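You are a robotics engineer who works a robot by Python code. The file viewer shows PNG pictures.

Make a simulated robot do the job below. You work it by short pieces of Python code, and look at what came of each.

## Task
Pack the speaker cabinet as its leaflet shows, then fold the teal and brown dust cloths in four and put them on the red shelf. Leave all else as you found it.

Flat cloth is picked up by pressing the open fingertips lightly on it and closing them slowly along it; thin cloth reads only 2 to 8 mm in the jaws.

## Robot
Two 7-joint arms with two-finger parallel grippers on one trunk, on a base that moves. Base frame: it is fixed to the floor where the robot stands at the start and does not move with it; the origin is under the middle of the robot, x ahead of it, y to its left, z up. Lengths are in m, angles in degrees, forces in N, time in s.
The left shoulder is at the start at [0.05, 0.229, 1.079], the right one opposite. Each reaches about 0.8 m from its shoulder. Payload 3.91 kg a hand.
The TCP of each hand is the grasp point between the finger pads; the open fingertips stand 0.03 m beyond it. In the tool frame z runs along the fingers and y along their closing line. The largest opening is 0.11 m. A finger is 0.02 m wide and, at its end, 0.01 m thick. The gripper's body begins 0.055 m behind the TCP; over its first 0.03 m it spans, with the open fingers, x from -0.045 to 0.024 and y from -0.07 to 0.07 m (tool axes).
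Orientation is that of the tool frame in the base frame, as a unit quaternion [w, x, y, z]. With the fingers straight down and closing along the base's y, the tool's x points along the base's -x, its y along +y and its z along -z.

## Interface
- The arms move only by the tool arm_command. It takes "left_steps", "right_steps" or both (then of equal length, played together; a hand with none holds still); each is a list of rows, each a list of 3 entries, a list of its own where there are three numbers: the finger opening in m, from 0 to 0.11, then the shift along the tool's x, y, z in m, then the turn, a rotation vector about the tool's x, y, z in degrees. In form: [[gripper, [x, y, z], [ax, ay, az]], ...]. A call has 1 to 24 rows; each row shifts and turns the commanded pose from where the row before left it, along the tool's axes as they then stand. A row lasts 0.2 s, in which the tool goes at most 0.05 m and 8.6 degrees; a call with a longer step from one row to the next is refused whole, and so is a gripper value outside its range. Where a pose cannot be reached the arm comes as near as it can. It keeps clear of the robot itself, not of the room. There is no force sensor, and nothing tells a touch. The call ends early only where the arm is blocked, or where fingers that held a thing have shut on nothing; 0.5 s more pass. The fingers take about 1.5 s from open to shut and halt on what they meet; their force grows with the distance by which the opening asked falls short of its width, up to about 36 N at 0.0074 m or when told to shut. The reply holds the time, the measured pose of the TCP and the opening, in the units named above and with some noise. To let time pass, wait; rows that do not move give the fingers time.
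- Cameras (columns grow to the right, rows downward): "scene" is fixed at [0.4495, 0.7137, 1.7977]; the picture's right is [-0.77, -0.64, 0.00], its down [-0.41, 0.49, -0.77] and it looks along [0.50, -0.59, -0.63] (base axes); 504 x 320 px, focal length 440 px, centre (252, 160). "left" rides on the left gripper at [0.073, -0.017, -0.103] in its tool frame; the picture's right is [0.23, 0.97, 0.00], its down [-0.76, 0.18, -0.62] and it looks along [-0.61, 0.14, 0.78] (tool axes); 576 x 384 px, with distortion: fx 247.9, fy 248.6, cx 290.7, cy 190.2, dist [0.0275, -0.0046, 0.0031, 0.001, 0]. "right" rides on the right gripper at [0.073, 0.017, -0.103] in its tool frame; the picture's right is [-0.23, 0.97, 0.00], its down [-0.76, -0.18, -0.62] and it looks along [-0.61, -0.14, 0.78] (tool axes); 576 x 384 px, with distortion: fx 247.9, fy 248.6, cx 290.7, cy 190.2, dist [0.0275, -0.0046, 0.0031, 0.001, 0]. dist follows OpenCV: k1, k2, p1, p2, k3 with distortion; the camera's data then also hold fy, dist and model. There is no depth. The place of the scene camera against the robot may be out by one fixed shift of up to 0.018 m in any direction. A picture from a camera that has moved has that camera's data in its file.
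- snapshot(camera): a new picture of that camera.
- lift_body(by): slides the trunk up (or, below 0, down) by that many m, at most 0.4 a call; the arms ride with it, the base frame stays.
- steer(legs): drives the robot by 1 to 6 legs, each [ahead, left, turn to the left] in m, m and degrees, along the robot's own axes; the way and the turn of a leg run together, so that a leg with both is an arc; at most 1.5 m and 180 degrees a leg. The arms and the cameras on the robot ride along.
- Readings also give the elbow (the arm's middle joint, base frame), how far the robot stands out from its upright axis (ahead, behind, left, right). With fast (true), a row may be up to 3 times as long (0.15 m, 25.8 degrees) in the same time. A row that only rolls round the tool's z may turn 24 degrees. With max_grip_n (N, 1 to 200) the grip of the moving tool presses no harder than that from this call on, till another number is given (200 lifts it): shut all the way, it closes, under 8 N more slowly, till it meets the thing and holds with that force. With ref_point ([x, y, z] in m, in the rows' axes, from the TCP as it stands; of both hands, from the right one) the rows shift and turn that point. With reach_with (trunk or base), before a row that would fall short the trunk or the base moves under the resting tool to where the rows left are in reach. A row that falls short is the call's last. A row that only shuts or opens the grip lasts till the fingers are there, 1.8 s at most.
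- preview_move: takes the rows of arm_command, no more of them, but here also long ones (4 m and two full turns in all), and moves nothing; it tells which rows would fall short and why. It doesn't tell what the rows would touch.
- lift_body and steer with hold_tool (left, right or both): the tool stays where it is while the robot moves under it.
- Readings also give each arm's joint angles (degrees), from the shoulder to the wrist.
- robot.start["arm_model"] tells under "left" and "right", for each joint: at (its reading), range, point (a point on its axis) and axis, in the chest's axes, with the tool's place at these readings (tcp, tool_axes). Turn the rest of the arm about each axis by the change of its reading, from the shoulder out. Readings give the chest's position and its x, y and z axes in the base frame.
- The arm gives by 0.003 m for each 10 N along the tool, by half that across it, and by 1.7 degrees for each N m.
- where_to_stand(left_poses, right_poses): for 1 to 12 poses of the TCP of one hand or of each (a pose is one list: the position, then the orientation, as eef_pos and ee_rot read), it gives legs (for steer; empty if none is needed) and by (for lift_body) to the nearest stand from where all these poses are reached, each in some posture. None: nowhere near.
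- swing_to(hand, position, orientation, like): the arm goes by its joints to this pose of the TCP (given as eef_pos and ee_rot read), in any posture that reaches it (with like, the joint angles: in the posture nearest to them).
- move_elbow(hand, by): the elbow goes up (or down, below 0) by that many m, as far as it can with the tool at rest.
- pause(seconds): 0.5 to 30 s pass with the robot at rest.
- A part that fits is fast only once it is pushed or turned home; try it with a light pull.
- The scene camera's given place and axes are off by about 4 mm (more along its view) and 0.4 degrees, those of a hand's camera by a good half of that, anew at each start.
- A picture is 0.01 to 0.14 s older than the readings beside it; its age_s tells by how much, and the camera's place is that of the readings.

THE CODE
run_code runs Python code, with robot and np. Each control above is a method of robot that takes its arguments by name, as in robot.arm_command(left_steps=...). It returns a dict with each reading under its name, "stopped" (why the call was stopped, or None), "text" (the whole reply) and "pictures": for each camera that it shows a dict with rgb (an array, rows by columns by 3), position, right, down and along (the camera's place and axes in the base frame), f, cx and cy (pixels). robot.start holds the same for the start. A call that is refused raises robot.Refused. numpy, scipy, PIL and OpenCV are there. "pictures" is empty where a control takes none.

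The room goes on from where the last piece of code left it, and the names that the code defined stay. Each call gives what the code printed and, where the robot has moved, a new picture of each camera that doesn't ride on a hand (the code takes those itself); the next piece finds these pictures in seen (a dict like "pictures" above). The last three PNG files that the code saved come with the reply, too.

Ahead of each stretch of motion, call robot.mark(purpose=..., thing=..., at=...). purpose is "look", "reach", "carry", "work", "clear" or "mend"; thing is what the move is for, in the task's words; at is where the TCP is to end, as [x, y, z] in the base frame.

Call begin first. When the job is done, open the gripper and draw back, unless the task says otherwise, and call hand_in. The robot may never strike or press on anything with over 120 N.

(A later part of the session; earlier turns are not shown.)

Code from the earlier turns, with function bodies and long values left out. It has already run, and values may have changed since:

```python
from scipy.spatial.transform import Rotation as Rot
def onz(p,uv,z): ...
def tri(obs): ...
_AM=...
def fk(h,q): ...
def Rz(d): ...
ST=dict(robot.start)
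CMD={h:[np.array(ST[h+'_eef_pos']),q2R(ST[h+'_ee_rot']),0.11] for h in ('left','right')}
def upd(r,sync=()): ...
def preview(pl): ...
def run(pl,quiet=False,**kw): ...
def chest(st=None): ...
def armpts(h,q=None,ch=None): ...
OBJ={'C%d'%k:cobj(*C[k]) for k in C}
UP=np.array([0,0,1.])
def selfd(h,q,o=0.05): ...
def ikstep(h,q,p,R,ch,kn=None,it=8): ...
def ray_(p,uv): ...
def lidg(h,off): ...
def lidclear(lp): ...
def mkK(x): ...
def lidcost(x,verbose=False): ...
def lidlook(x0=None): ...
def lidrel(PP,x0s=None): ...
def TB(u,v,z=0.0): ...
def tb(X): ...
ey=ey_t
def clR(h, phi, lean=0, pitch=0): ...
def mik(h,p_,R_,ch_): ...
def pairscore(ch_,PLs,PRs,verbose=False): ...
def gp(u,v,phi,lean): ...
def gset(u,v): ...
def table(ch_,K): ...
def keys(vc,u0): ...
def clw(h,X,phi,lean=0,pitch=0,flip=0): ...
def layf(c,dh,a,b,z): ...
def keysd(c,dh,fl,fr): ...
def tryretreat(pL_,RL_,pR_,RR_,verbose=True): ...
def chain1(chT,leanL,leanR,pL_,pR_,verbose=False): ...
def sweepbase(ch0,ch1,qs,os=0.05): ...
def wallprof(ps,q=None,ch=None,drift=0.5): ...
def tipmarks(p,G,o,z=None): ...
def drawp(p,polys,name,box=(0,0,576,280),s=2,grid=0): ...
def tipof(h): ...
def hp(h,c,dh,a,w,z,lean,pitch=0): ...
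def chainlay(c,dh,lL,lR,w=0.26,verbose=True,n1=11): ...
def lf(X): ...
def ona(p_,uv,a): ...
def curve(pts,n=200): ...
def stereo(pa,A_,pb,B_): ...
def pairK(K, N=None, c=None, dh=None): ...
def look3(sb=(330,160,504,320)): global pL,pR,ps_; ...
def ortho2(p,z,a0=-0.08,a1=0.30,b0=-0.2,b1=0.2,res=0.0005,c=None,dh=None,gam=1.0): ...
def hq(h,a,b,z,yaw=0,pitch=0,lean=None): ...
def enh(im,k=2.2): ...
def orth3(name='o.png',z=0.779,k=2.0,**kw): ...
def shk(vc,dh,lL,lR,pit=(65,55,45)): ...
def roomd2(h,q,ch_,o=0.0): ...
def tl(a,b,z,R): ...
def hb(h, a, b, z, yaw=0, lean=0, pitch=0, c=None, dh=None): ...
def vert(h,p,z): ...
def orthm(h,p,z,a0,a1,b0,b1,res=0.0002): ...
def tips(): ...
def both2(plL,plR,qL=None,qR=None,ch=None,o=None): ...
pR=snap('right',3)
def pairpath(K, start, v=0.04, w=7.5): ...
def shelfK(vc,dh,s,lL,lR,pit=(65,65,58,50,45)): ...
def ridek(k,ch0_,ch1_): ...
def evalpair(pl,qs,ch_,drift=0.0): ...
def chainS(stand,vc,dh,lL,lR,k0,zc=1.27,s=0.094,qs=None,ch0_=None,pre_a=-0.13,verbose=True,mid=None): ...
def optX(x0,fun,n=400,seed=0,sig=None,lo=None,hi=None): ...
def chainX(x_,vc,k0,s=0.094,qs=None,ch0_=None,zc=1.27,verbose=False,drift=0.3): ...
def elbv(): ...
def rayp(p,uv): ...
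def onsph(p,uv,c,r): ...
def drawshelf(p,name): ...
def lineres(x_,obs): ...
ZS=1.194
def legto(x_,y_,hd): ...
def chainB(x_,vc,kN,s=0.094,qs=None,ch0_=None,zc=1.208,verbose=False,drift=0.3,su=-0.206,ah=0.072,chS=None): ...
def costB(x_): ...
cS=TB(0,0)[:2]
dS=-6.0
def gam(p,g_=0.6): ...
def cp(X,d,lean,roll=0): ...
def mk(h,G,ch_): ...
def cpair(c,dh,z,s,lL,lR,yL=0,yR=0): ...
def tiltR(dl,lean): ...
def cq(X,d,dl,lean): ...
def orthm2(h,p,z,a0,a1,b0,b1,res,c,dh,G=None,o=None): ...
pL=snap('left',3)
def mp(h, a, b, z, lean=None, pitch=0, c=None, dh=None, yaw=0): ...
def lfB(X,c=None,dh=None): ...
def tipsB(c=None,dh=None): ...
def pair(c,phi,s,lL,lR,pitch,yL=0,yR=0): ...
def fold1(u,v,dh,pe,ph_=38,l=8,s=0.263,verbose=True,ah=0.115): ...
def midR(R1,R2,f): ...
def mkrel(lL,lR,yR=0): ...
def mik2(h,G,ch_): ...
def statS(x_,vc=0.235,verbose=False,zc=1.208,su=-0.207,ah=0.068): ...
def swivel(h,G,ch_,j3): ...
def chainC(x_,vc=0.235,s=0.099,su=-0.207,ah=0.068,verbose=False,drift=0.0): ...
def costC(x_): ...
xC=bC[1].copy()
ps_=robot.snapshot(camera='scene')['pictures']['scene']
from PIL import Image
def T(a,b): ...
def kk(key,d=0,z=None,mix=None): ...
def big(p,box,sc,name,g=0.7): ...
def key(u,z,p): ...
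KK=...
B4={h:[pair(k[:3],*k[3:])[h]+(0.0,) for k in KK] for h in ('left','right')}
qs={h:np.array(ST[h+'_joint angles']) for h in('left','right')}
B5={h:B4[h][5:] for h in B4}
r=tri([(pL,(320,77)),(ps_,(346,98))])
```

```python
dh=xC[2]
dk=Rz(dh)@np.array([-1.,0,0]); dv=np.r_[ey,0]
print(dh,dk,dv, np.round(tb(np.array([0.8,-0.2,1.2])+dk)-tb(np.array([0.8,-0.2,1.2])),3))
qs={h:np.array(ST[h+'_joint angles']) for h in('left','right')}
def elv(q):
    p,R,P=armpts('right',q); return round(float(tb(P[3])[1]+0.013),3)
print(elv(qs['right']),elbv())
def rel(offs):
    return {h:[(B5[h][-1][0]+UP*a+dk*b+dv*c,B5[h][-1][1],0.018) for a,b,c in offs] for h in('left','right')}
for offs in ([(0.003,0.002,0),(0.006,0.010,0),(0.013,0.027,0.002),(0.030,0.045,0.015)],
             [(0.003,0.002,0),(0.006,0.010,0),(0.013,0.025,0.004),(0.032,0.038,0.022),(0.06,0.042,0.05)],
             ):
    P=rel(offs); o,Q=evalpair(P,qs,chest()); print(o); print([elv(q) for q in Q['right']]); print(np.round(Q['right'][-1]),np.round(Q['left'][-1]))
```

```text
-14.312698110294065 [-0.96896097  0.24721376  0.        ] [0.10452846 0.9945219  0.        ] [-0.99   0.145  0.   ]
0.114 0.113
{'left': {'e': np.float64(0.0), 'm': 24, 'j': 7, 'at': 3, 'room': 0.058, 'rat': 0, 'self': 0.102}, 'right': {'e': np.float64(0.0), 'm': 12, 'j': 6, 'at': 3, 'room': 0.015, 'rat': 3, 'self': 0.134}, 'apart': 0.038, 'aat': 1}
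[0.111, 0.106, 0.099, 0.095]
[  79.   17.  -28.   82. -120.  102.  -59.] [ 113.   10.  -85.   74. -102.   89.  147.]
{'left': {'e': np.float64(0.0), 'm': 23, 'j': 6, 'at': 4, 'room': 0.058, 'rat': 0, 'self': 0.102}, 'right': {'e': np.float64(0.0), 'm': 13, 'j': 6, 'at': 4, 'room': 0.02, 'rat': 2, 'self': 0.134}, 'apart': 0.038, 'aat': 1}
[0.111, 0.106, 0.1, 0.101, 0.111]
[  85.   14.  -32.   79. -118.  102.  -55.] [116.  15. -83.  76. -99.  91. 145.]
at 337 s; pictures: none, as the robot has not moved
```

```python
def rel2(offs):
    out={'left':[],'right':[]}
    for a,b,c,l,dp in offs:
        k=KK[-1].copy(); k[:3]+=UP*a+dk*b+dv*c; k[5]+=l; k[6]-=l; k[7]+=dp
        P=pair(k[:3],*k[3:])
        for h in out: out[h].append(P[h]+(0.018,))
    return out
for offs in ([(0.003,0.002,0,0,0),(0.006,0.010,0,3,0),(0.013,0.027,0.002,7,0),(0.030,0.045,0.015,11,0),(0.055,0.06,0.04,14,0)],
             [(0.003,0.002,0,0,0),(0.006,0.010,0,4,0),(0.013,0.027,0.002,9,0),(0.030,0.045,0.015,14,0),(0.055,0.06,0.04,17,0)],
             ):
    P=rel2(offs); o,Q=evalpair(P,qs,chest()); print(o); print([elv(q) for q in Q['right']]); print(np.round(Q['right'][-1]),np.round(Q['left'][-1]))
    for h in P: print([np.round(tb(p+R[:,2]*0.03),3) for p,R,g in P[h]])
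    print(preview(P))
```

```text
{'left': {'e': np.float64(0.0), 'm': 27, 'j': 2, 'at': 0, 'room': 0.058, 'rat': 0, 'self': 0.102}, 'right': {'e': np.float64(0.0), 'm': 6, 'j': 6, 'at': 4, 'room': 0.021, 'rat': 3, 'self': 0.134}, 'apart': 0.024, 'aat': 4}
[0.111, 0.108, 0.102, 0.101, 0.109]
[  89.   15.  -41.   83. -123.  108.  -48.] [111.  22. -78.  83. -95.  83. 143.]
[array([0.399, 0.295, 1.208]), array([0.391, 0.296, 1.211]), array([0.374, 0.301, 1.218]), array([0.357, 0.317, 1.235]), array([0.342, 0.344, 1.26 ])]
[array([0.383, 0.198, 1.216]), array([0.376, 0.199, 1.219]), array([0.359, 0.203, 1.226]), array([0.341, 0.219, 1.242]), array([0.327, 0.246, 1.267])]
every row is in reach
{'left': {'e': np.float64(0.0), 'm': 27, 'j': 2, 'at': 0, 'room': 0.058, 'rat': 0, 'self': 0.102}, 'right': {'e': np.float64(0.0), 'm': 5, 'j': 6, 'at': 4, 'room': 0.023, 'rat': 2, 'self': 0.134}, 'apart': 0.021, 'aat': 4}
[0.111, 0.108, 0.103, 0.104, 0.112]
[  91.   15.  -43.   83. -124.  109.  -47.] [110.  23. -76.  84. -94.  82. 142.]
[array([0.399, 0.295, 1.208]), array([0.391, 0.296, 1.211]), array([0.374, 0.301, 1.218]), array([0.357, 0.317, 1.235]), array([0.342, 0.344, 1.26 ])]
[array([0.383, 0.198, 1.216]), array([0.376, 0.199, 1.219]), array([0.359, 0.203, 1.225]), array([0.342, 0.219, 1.242]), array([0.327, 0.246, 1.267])]
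every row is in reach
at 337 s; pictures: scene
```

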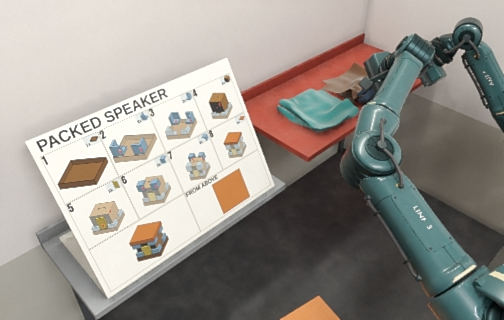

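```python
p0,R0_,_=B5['right'][-1]
q=qs['right'].copy()
offs=[(0.003,0.002,0),(0.006,0.010,0),(0.013,0.027,0.002),(0.030,0.045,0.015)]
for i in range(7):
    P_=armpts('right',q)[2]
    o,Q=evalpair(rel(offs),{'left':qs['left'],'right':q},chest())
    print(np.round(q),np.round(P_[3],3),elv(q),'->',[elv(x) for x in Q['right']],round(Q['right'][-1][5]),o['right']['self'])
    for _ in range(5):
        q=q+np.array([-0.6,0,1,0,0,0,0])*1.0
        q,e_=ikstep('right',q,p0,R0_,chest())
print(_AM['right']['rng'])
```

```text
[  78.   13.  -25.   71. -127.   98.  -70.] [ 0.468 -0.342  1.162] 0.114 -> [0.111, 0.106, 0.099, 0.095] 102 0.134
[  78.   14.  -27.   71. -125.   97.  -69.] [ 0.465 -0.346  1.165] 0.109 -> [0.107, 0.103, 0.096, 0.093] 102 0.136
[  78.   15.  -28.   71. -124.   96.  -69.] [ 0.464 -0.348  1.166] 0.107 -> [0.105, 0.101, 0.094, 0.092] 101 0.137
[  79.   15.  -28.   71. -124.   96.  -69.] [ 0.464 -0.349  1.167] 0.106 -> [0.105, 0.101, 0.094, 0.091] 101 0.137
[  79.   15.  -28.   71. -124.   96.  -68.] [ 0.464 -0.349  1.167] 0.106 -> [0.105, 0.101, 0.094, 0.091] 101 0.137
[  79.   15.  -28.   71. -124.   96.  -68.] [ 0.464 -0.349  1.167] 0.106 -> [0.105, 0.101, 0.094, 0.091] 101 0.137
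[  79.   15.  -28.   71. -124.   96.  -68.] [ 0.464 -0.349  1.167] 0.106 -> [0.105, 0.101, 0.094, 0.091] 101 0.137
[[ -66.  170.]
 [ -23.  147.]
 [-147.  147.]
 [   2.  144.]
 [-164.  164.]
 [-115.  115.]
 [-172.  172.]]
at 337 s; pictures: none, as the robot has not moved
```

```python
def jac(h,q):
    p,R,P,A=fk(h,q); 
    return np.vstack([np.array([np.cross(A[i],p-P[i]) for i in range(7)]).T,np.array(A).T])
def swing(h,q,dz):
    q=np.array(q,float); z0=armpts(h,q)[2][3][2]
    for _ in range(2000):
        n=np.linalg.svd(jac(h,q))[2][-1]
        za=armpts(h,q+n*0.1)[2][3][2]-armpts(h,q)[2][3][2]
        q=q+n*0.1*np.sign(za*dz)
        if abs(armpts(h,q)[2][3][2]-z0)>=abs(dz): break
    return q
for dz in (-0.01,-0.02,-0.03,-0.04):
    q=swing('right',qs['right'],dz)
    # minimum-norm follow of the release rows
    qq=q.copy(); E=[]
    for p_,R_,g_ in rel(offs)['right']:
        for _ in range(6):
            p,R,P=armpts('right',qq); Rc=chest()[1]
            e=np.r_[Rc.T@(p_-p),Rc.T@Rot.from_matrix(R_@R.T).as_rotvec()]
            qq=qq+np.degrees(np.linalg.pinv(jac('right',qq))@e)
        E.append(elv(qq))
    print(dz,np.round(q),elv(q),E,np.round(qq),round(selfd('right',qq,0),3))
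```

```text
-0.01 [  76.    8.  -17.   71. -135.  102.  -74.] 0.136 [0.137, 0.135, 0.133, 0.137] [  76.    8.  -16.   82. -133.  111.  -66.] 0.122
-0.02 [  74.   -2.   -1.   71. -153.  109.  -83.] 0.187 [0.188, 0.188, 0.189, 0.197] [  74.   -4.   -1.   82. -153.  118.  -77.] 0.099
-0.03 [  74.   -2.   -1.   71. -153.  109.  -83.] 0.187 [0.188, 0.188, 0.189, 0.197] [  74.   -4.   -1.   82. -153.  118.  -77.] 0.099
-0.04 [  74.   -2.   -1.   71. -153.  109.  -83.] 0.187 [0.188, 0.188, 0.189, 0.197] [  74.   -4.   -1.   82. -153.  118.  -77.] 0.099
at 337 s; pictures: none, as the robot has not moved
```

```python
P=rel([(0.003,0.002,0),(0.009,0.004,0)])
o,Q=evalpair(P,qs,chest()); print([elv(q) for q in Q['right']])
hd=ST['robot x, y, heading'][2]
mv=dk*0.15+dv*0.012
leg=Rz(-hd)@mv
print(np.round(leg,3))
robot.mark(purpose='clear',thing='brown dust cloth',at=[float(x) for x in P['left'][-1][0]+mv])
run(P)
print(elbv())
r=robot.steer(legs=[[float(leg[0]),float(leg[1]),0.0]])
print(r['stopped']); upd(r,('left','right'))
print(ST['robot x, y, heading'],elbv(),[np.round(tb(tipof(h)),3) for h in('left','right')])
look3((265,40,425,150))
```

```text
[0.111, 0.109]
[-0.152 -0.009  0.   ]
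  left p [ 0.8196 -0.1778  1.2375] err mm [-0.3 -0.4 -1. ] deg [-0.2  0.   0.1] open 0.0185 q [110.3, 4.7, -87.0, 61.8, -103.6, 83.7, 141.5] elb [0.6569, 0.1512, 1.3181]
  right p [ 0.791  -0.2876  1.2444] err mm [-0.2 -0.8 -0.3] deg [-0.   0.1  0.1] open 0.0178 q [78.6, 13.4, -24.6, 71.3, -126.4, 99.1, -69.4] elb [0.469, -0.342, 1.1669]
  t 337.7 base [0.2565, 0.0592, -22.1] chest [0.2528, 0.0607, 1.2091] out [0.66, 0.3, 0.3, 0.36]
0.113
None
[0.111, 0.1052, -21.5] 0.147 [array([0.251, 0.33 , 1.213]), array([0.235, 0.232, 1.222])]
at 340 s; pictures: scene, l.png, r.png, a.png
```

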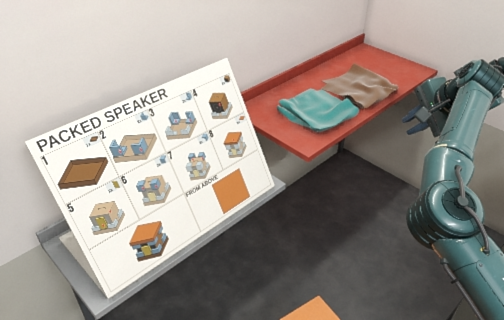

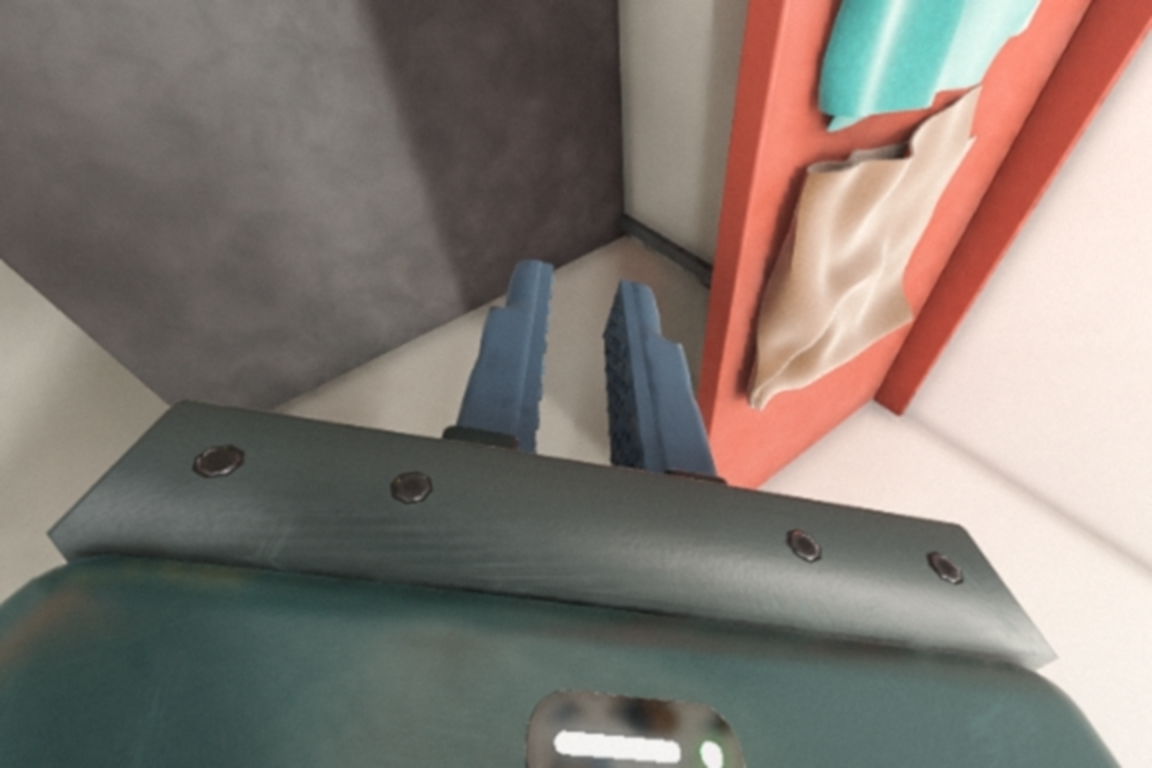

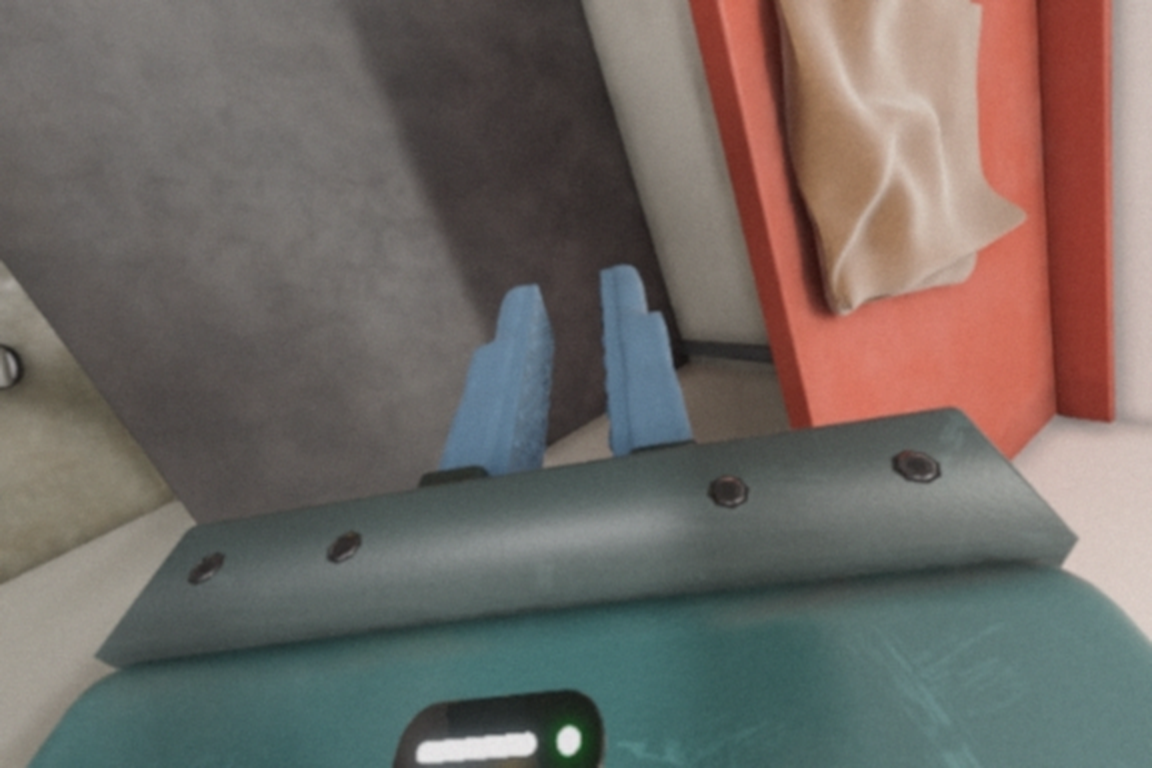

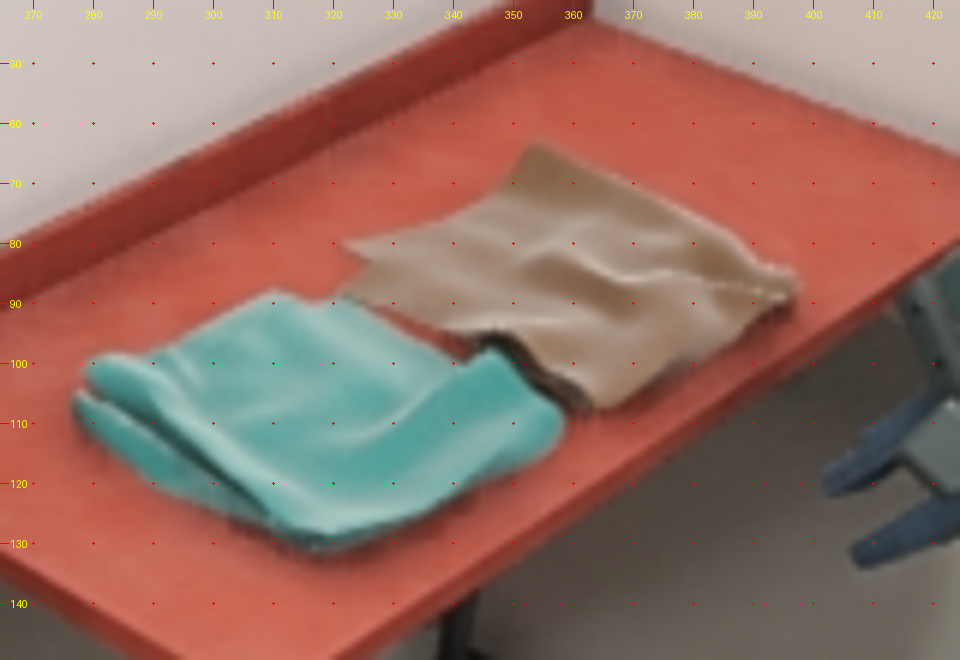

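```python
ims=[ortho2(p,ZS+0.008,0.32,0.62,0.08,0.53,0.0005,c=cS,dh=dS) for p in (ps_,pL,pR)]
for im,n in zip(ims,('a.png','l.png','r.png')): im.save(n)
def T3(a,b,c=None):
    o=[]
    if a: o.append((pL,(a[0]/2,a[1]/2)))
    if b: o.append((pR,(b[0]/2,b[1]/2)))
    if c: o.append((ps_,c))
    r=tri(o); return np.round(tb(r[0]),3),r[1]
print('R top corner',T3((914,318),(1026,216),(354,63)))
print('fold right',T3((760,408),(841,315),(397.5,87)))
print('fold left',T3((808,168),None,(362.5,107)))
print('L4',T3((981,86),None,(321,88.5)))
print('L2',T3((975,139),(982,4),(321.5,80)))
print('hump',T3((908,140),None,(348,94)))
```

```text
R top corner (array([0.525, 0.161, 1.212]), [array([0.2, 0.6]), array([-4. , -0.4]), array([-0. , -1.1])])
fold right (array([0.379, 0.165, 1.199]), [array([-1.8, -0.9]), array([-0.8, -0.9]), array([ 0.2, -1.2])])
fold left (array([0.383, 0.315, 1.194]), [array([2.5, 1.8]), array([-0.2,  1. ])])
L4 (array([0.518, 0.31 , 1.189]), [array([-0.2, -0.1]), array([ 0. , -0.1])])
L2 (array([0.546, 0.274, 1.191]), [array([ 2.6, -0.1]), array([-4. ,  1.8]), array([ 0. , -0.4])])
hump (array([0.432, 0.314, 1.208]), [array([3.1, 3. ]), array([-0.4,  1.5])])
at 340 s; pictures: a.png, l.png, r.png
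```

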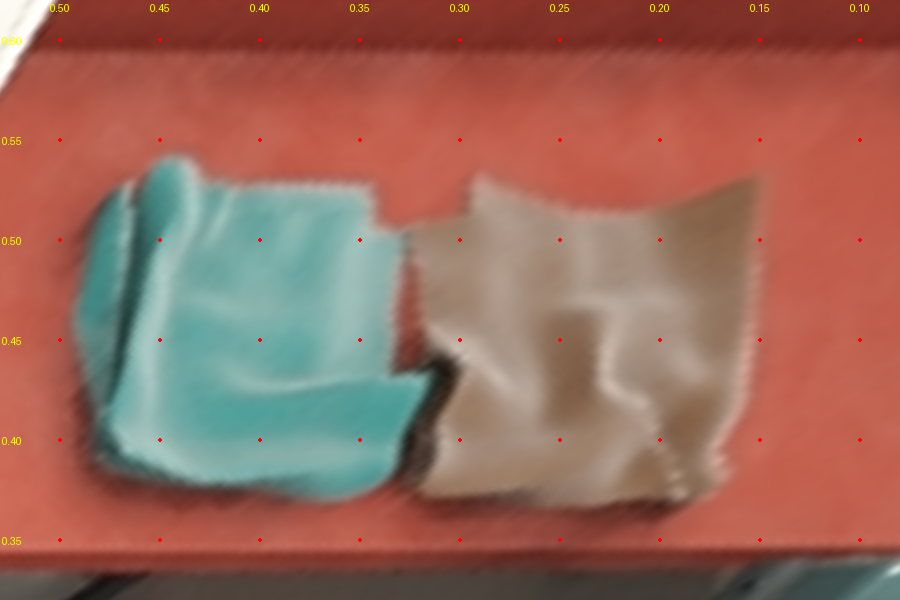

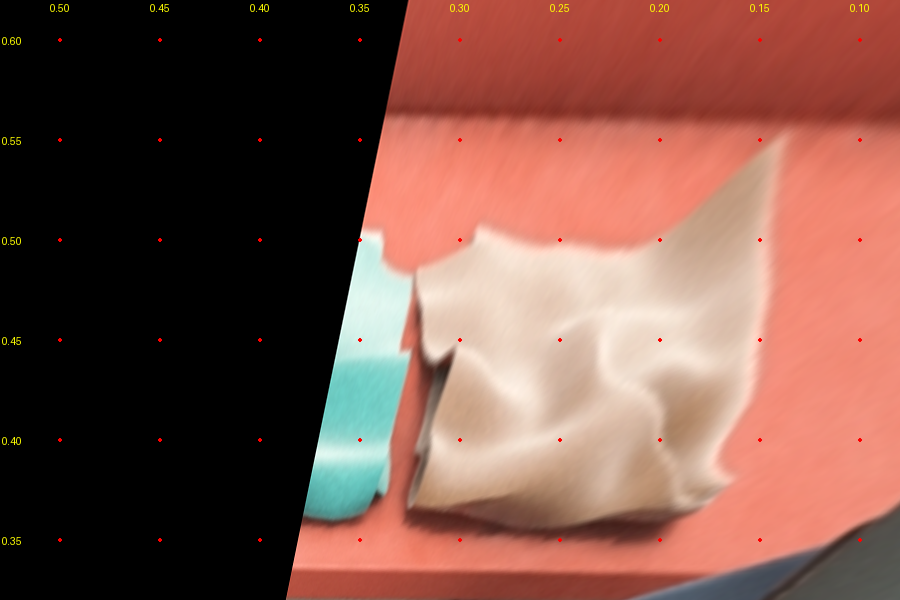

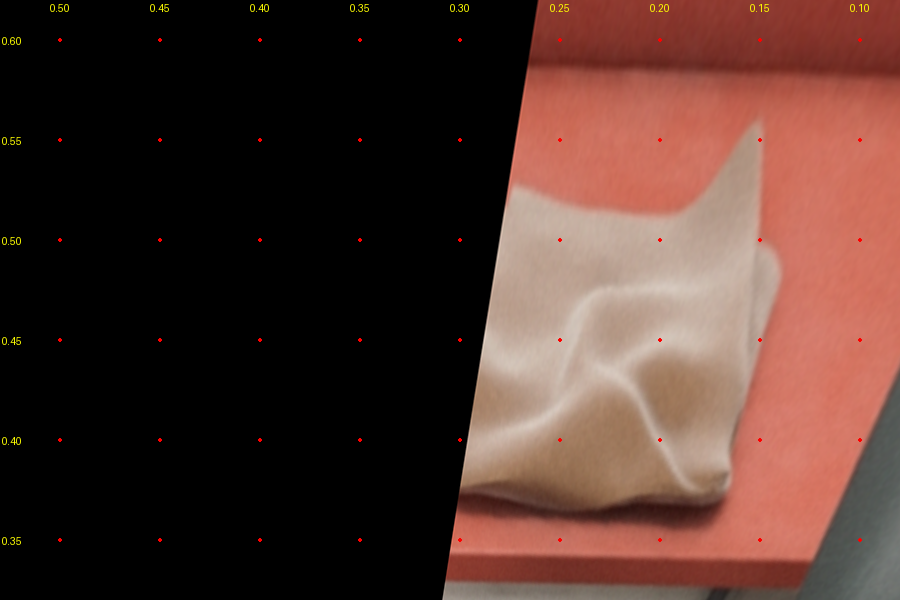

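```python
print({k:(v if not hasattr(v,'shape') else np.round(v,3)) for k,v in OBJ.items()})
cands=[]
for n,v in list(globals().items()):
    if isinstance(v,dict) and 'rgb' in v and getattr(v['rgb'],'shape',None)==(320,504,3): cands.append((n,v))
    elif isinstance(v,dict) and isinstance(v.get('scene',None),dict) and 'rgb' in v['scene']: cands.append((n+'.scene',v['scene']))
    elif isinstance(v,dict) and isinstance(v.get('pictures',None),dict) and 'scene' in v['pictures']: cands.append((n+'.p',v['pictures']['scene']))
def lidtop(p):
    a=p['rgb'].astype(int)[285:,270:360]; m=(a[...,0]>170)&(a[...,0]-a[...,2]>80)
    if m.sum()<20: return None
    ys,xs=np.nonzero(m); return int(m.sum()),round(xs.mean()+270,1),round(ys.mean()+285,1)
for n,v in cands: print(n,lidtop(v))
s0=robot.start['pictures']['scene']['rgb']
Image.fromarray(np.vstack([s0,ps_['rgb']])).resize((1008,1280),Image.LANCZOS).save('s.png')
```

```text
{'pack': (array([0.618, 0.338, 0.778]), array([[ 0.95630476,  0.2923717 ,  0.        ],
       [-0.2923717 ,  0.95630476,  0.        ],
       [ 0.        ,  0.        ,  1.        ]]), ([(array([-0.097, -0.107,  0.   ]), array([0.097, 0.107, 0.188]))], array([[[-0.097, -0.107,  0.   ],
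        [ 0.097, -0.107,  0.   ]],

       [[-0.097, -0.107,  0.188],
        [ 0.097, -0.107,  0.188]],

       [[-0.097,  0.107,  0.   ],
        [ 0.097,  0.107,  0.   ]],

       [[-0.097,  0.107,  0.188],
        [ 0.097,  0.107,  0.188]],

       [[-0.097, -0.107,  0.   ],
        [-0.097,  0.107,  0.   ]],

       [[-0.097, -0.107,  0.188],
        [-0.097,  0.107,  0.188]],

       [[ 0.097, -0.107,  0.   ],
        [ 0.097,  0.107,  0.   ]],

       [[ 0.097, -0.107,  0.188],
        [ 0.097,  0.107,  0.188]],

       [[-0.097, -0.107,  0.   ],
        [-0.097, -0.107,  0.188]],

       [[-0.097,  0.107,  0.   ],
        [-0.097,  0.107,  0.188]],

       [[ 0.097, -0.107,  0.   ],
        [ 0.097, -0.107,  0.188]],

       [[ 0.097,  0.107,  0.   ],
        [ 0.097,  0.107,  0.188]]]))), 'teal': (array([ 0.40989, -0.43672,  0.     ]), array([[ 0.9945219 ,  0.10452846,  0.        ],
       [-0.10452846,  0.9945219 ,  0.        ],
       [ 0.        ,  0.        ,  1.        ]]), ([(array([0.372, 0.318, 1.194]), array([0.545, 0.488, 1.216]))], None))}
seen.scene (742, np.float64(312.2), np.float64(311.4))
P0.scene (486, np.float64(318.3), np.float64(311.5))
g (267, np.float64(322.0), np.float64(311.9))
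ST.p (488, np.float64(318.3), np.float64(311.5))
s3 (486, np.float64(318.3), np.float64(311.5))
sc (485, np.float64(318.3), np.float64(311.5))
st.p (488, np.float64(318.3), np.float64(311.5))
ps_ (742, np.float64(312.2), np.float64(311.4))
pp (724, np.float64(312.4), np.float64(311.5))
s0 (488, np.float64(318.3), np.float64(311.5))
at 340 s; pictures: s.png
```

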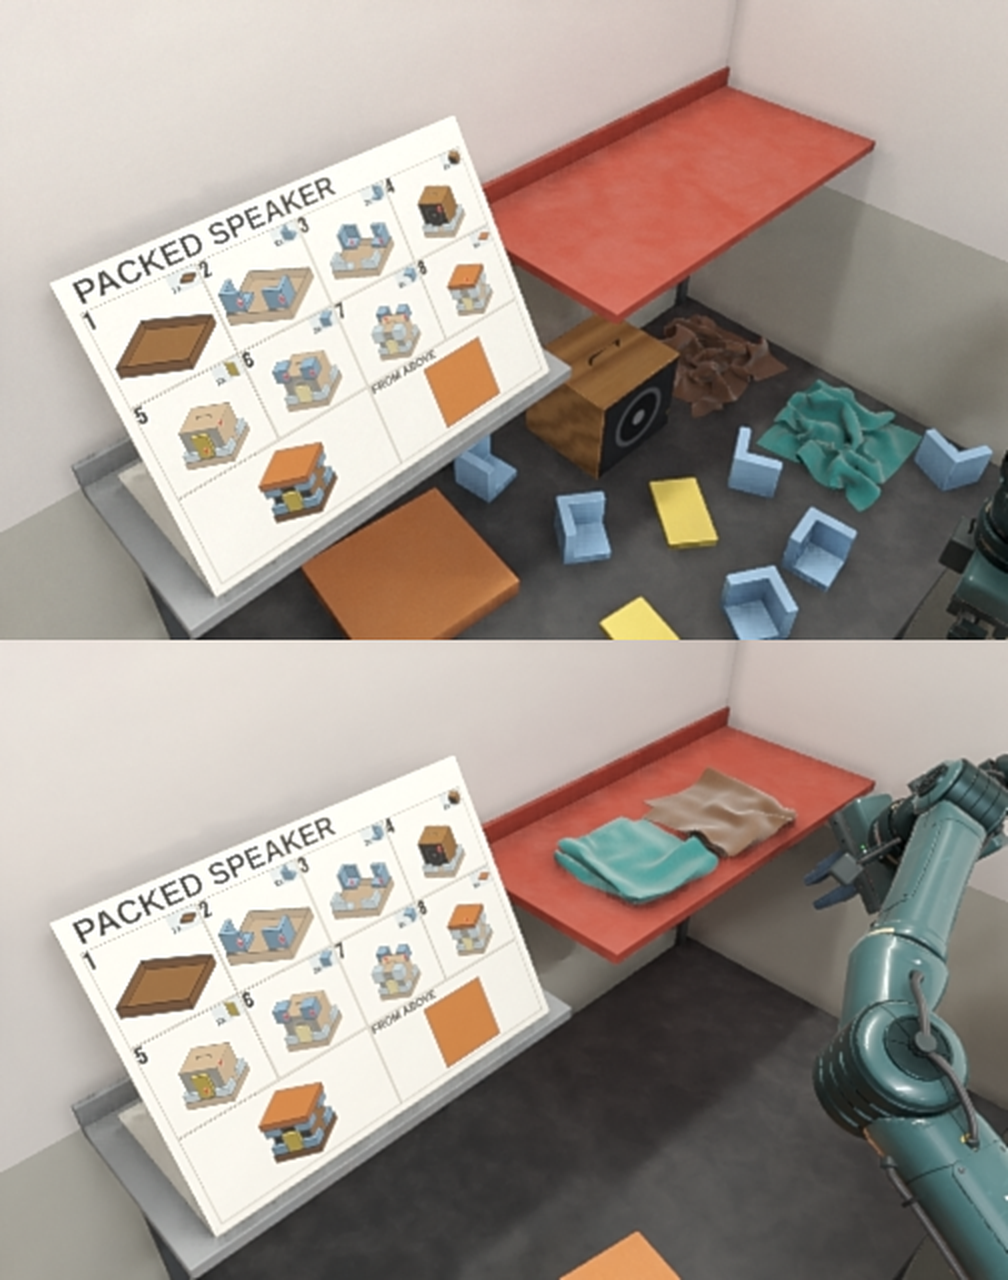

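```python
P={}
for h in ('left','right'):
    p,R=CMD[h][0],CMD[h][1]
    P[h]=[(p+UP*0.012*i+dk*0.008*i+dv*0.008*i,R,0.08) for i in (1,2,3)]
qs={h:np.array(ST[h+'_joint angles']) for h in('left','right')}
o,Q=evalpair(P,qs,chest()); print(o,[elv(q) for q in Q['right']], np.round(CMD['left'][0],3),ST['left_eef_pos'])
pv=preview(P); print(pv)
assert 'every row is in reach' in str(pv) and min(elv(q) for q in Q['right'])>0.125 and np.linalg.norm(CMD['left'][0]-np.array(ST['left_eef_pos']))<0.005
robot.mark(purpose='clear',thing='brown dust cloth',at=[float(x) for x in P['left'][-1][0]])
run(P)
print(elbv())
ps_=robot.snapshot(camera='scene')['pictures']['scene']
Image.fromarray(ps_['rgb']).resize((1512,960),Image.LANCZOS).save('s.png')
print(lidtop(ps_))
```

```text
{'left': {'e': np.float64(0.0), 'm': 26, 'j': 6, 'at': 2, 'room': 0.171, 'rat': 0, 'self': 0.103}, 'right': {'e': np.float64(0.0), 'm': 13, 'j': 6, 'at': 2, 'room': 0.061, 'rat': 2, 'self': 0.134}, 'apart': 0.038, 'aat': 0} [0.146, 0.143, 0.141] [ 0.678 -0.128  1.238] [0.6782, -0.1282, 1.2376]
every row is in reach
  left p [ 0.6571 -0.0983  1.2734] err mm [-0.4  0.1 -0.2] deg [ 0.  -0.  -0.1] open 0.0798 q [114.0, 9.6, -84.9, 69.2, -101.2, 88.5, 143.2] elb [0.514, 0.2281, 1.3369]
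  right p [ 0.6283 -0.2082  1.2797] err mm [-0.3 -0.1 -0.4] deg [-0.  -0.2  0. ] open 0.0801 q [82.4, 13.9, -27.8, 75.9, -122.4, 102.1, -61.9] elb [0.3269, -0.2953, 1.187]
  t 340.7 base [0.1107, 0.1053, -21.5] chest [0.1096, 0.1091, 1.21] out [0.66, 0.3, 0.33, 0.36]
0.145
(742, np.float64(312.2), np.float64(311.4))
at 341 s; pictures: scene, s.png
```

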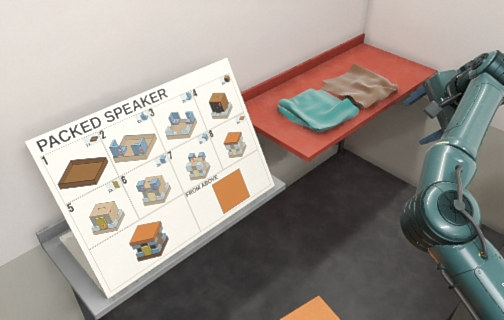

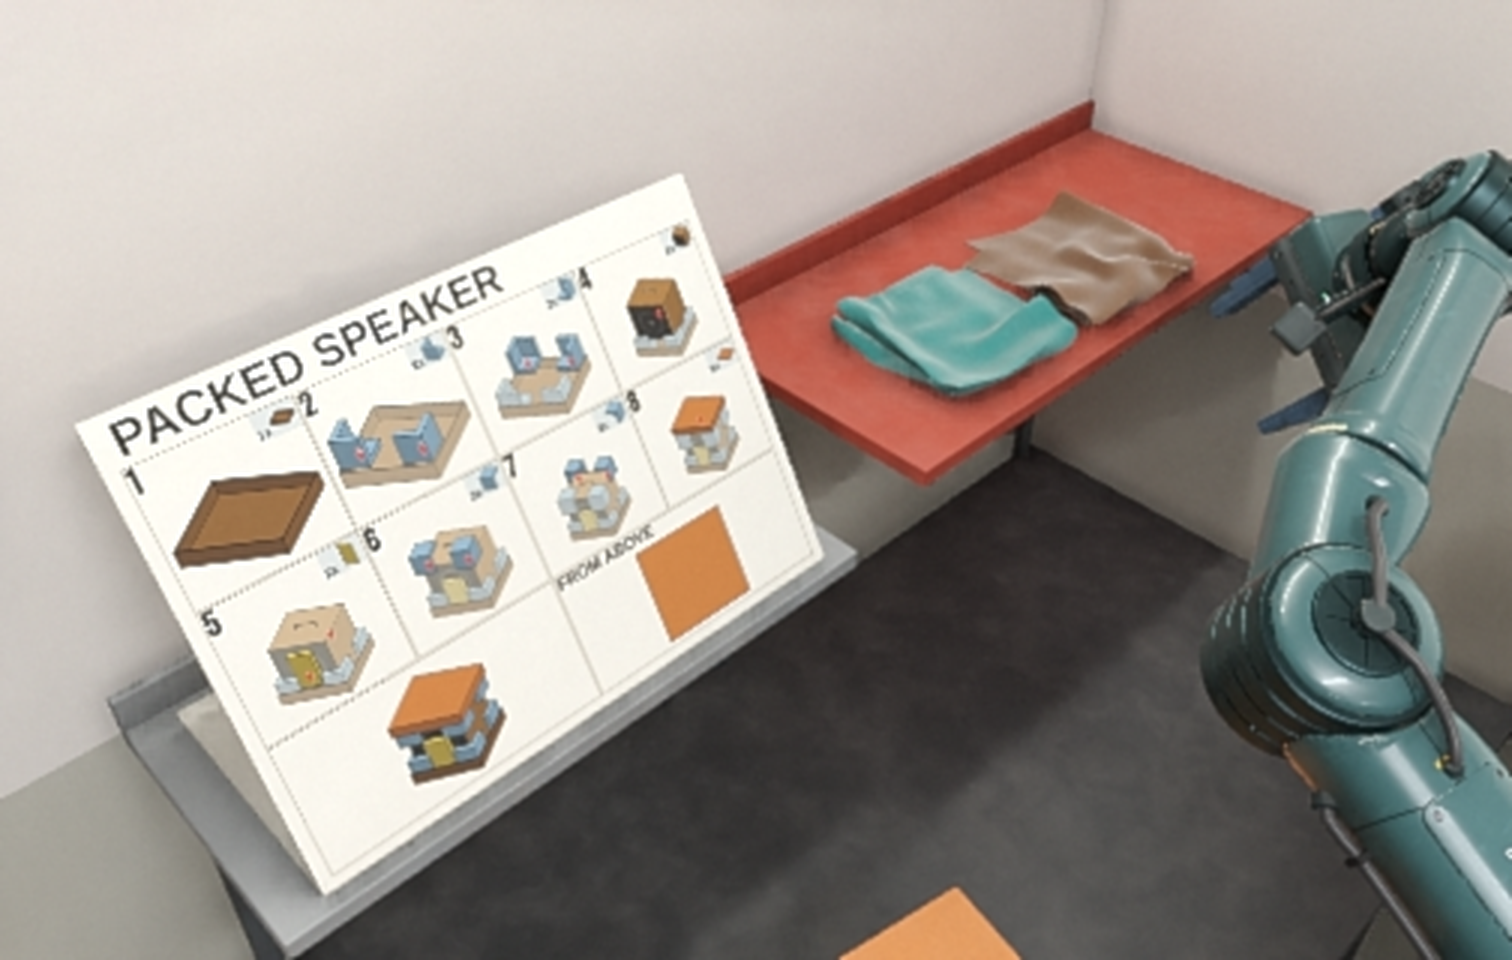

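Request:
hand_in()

```text
Handed in.
```

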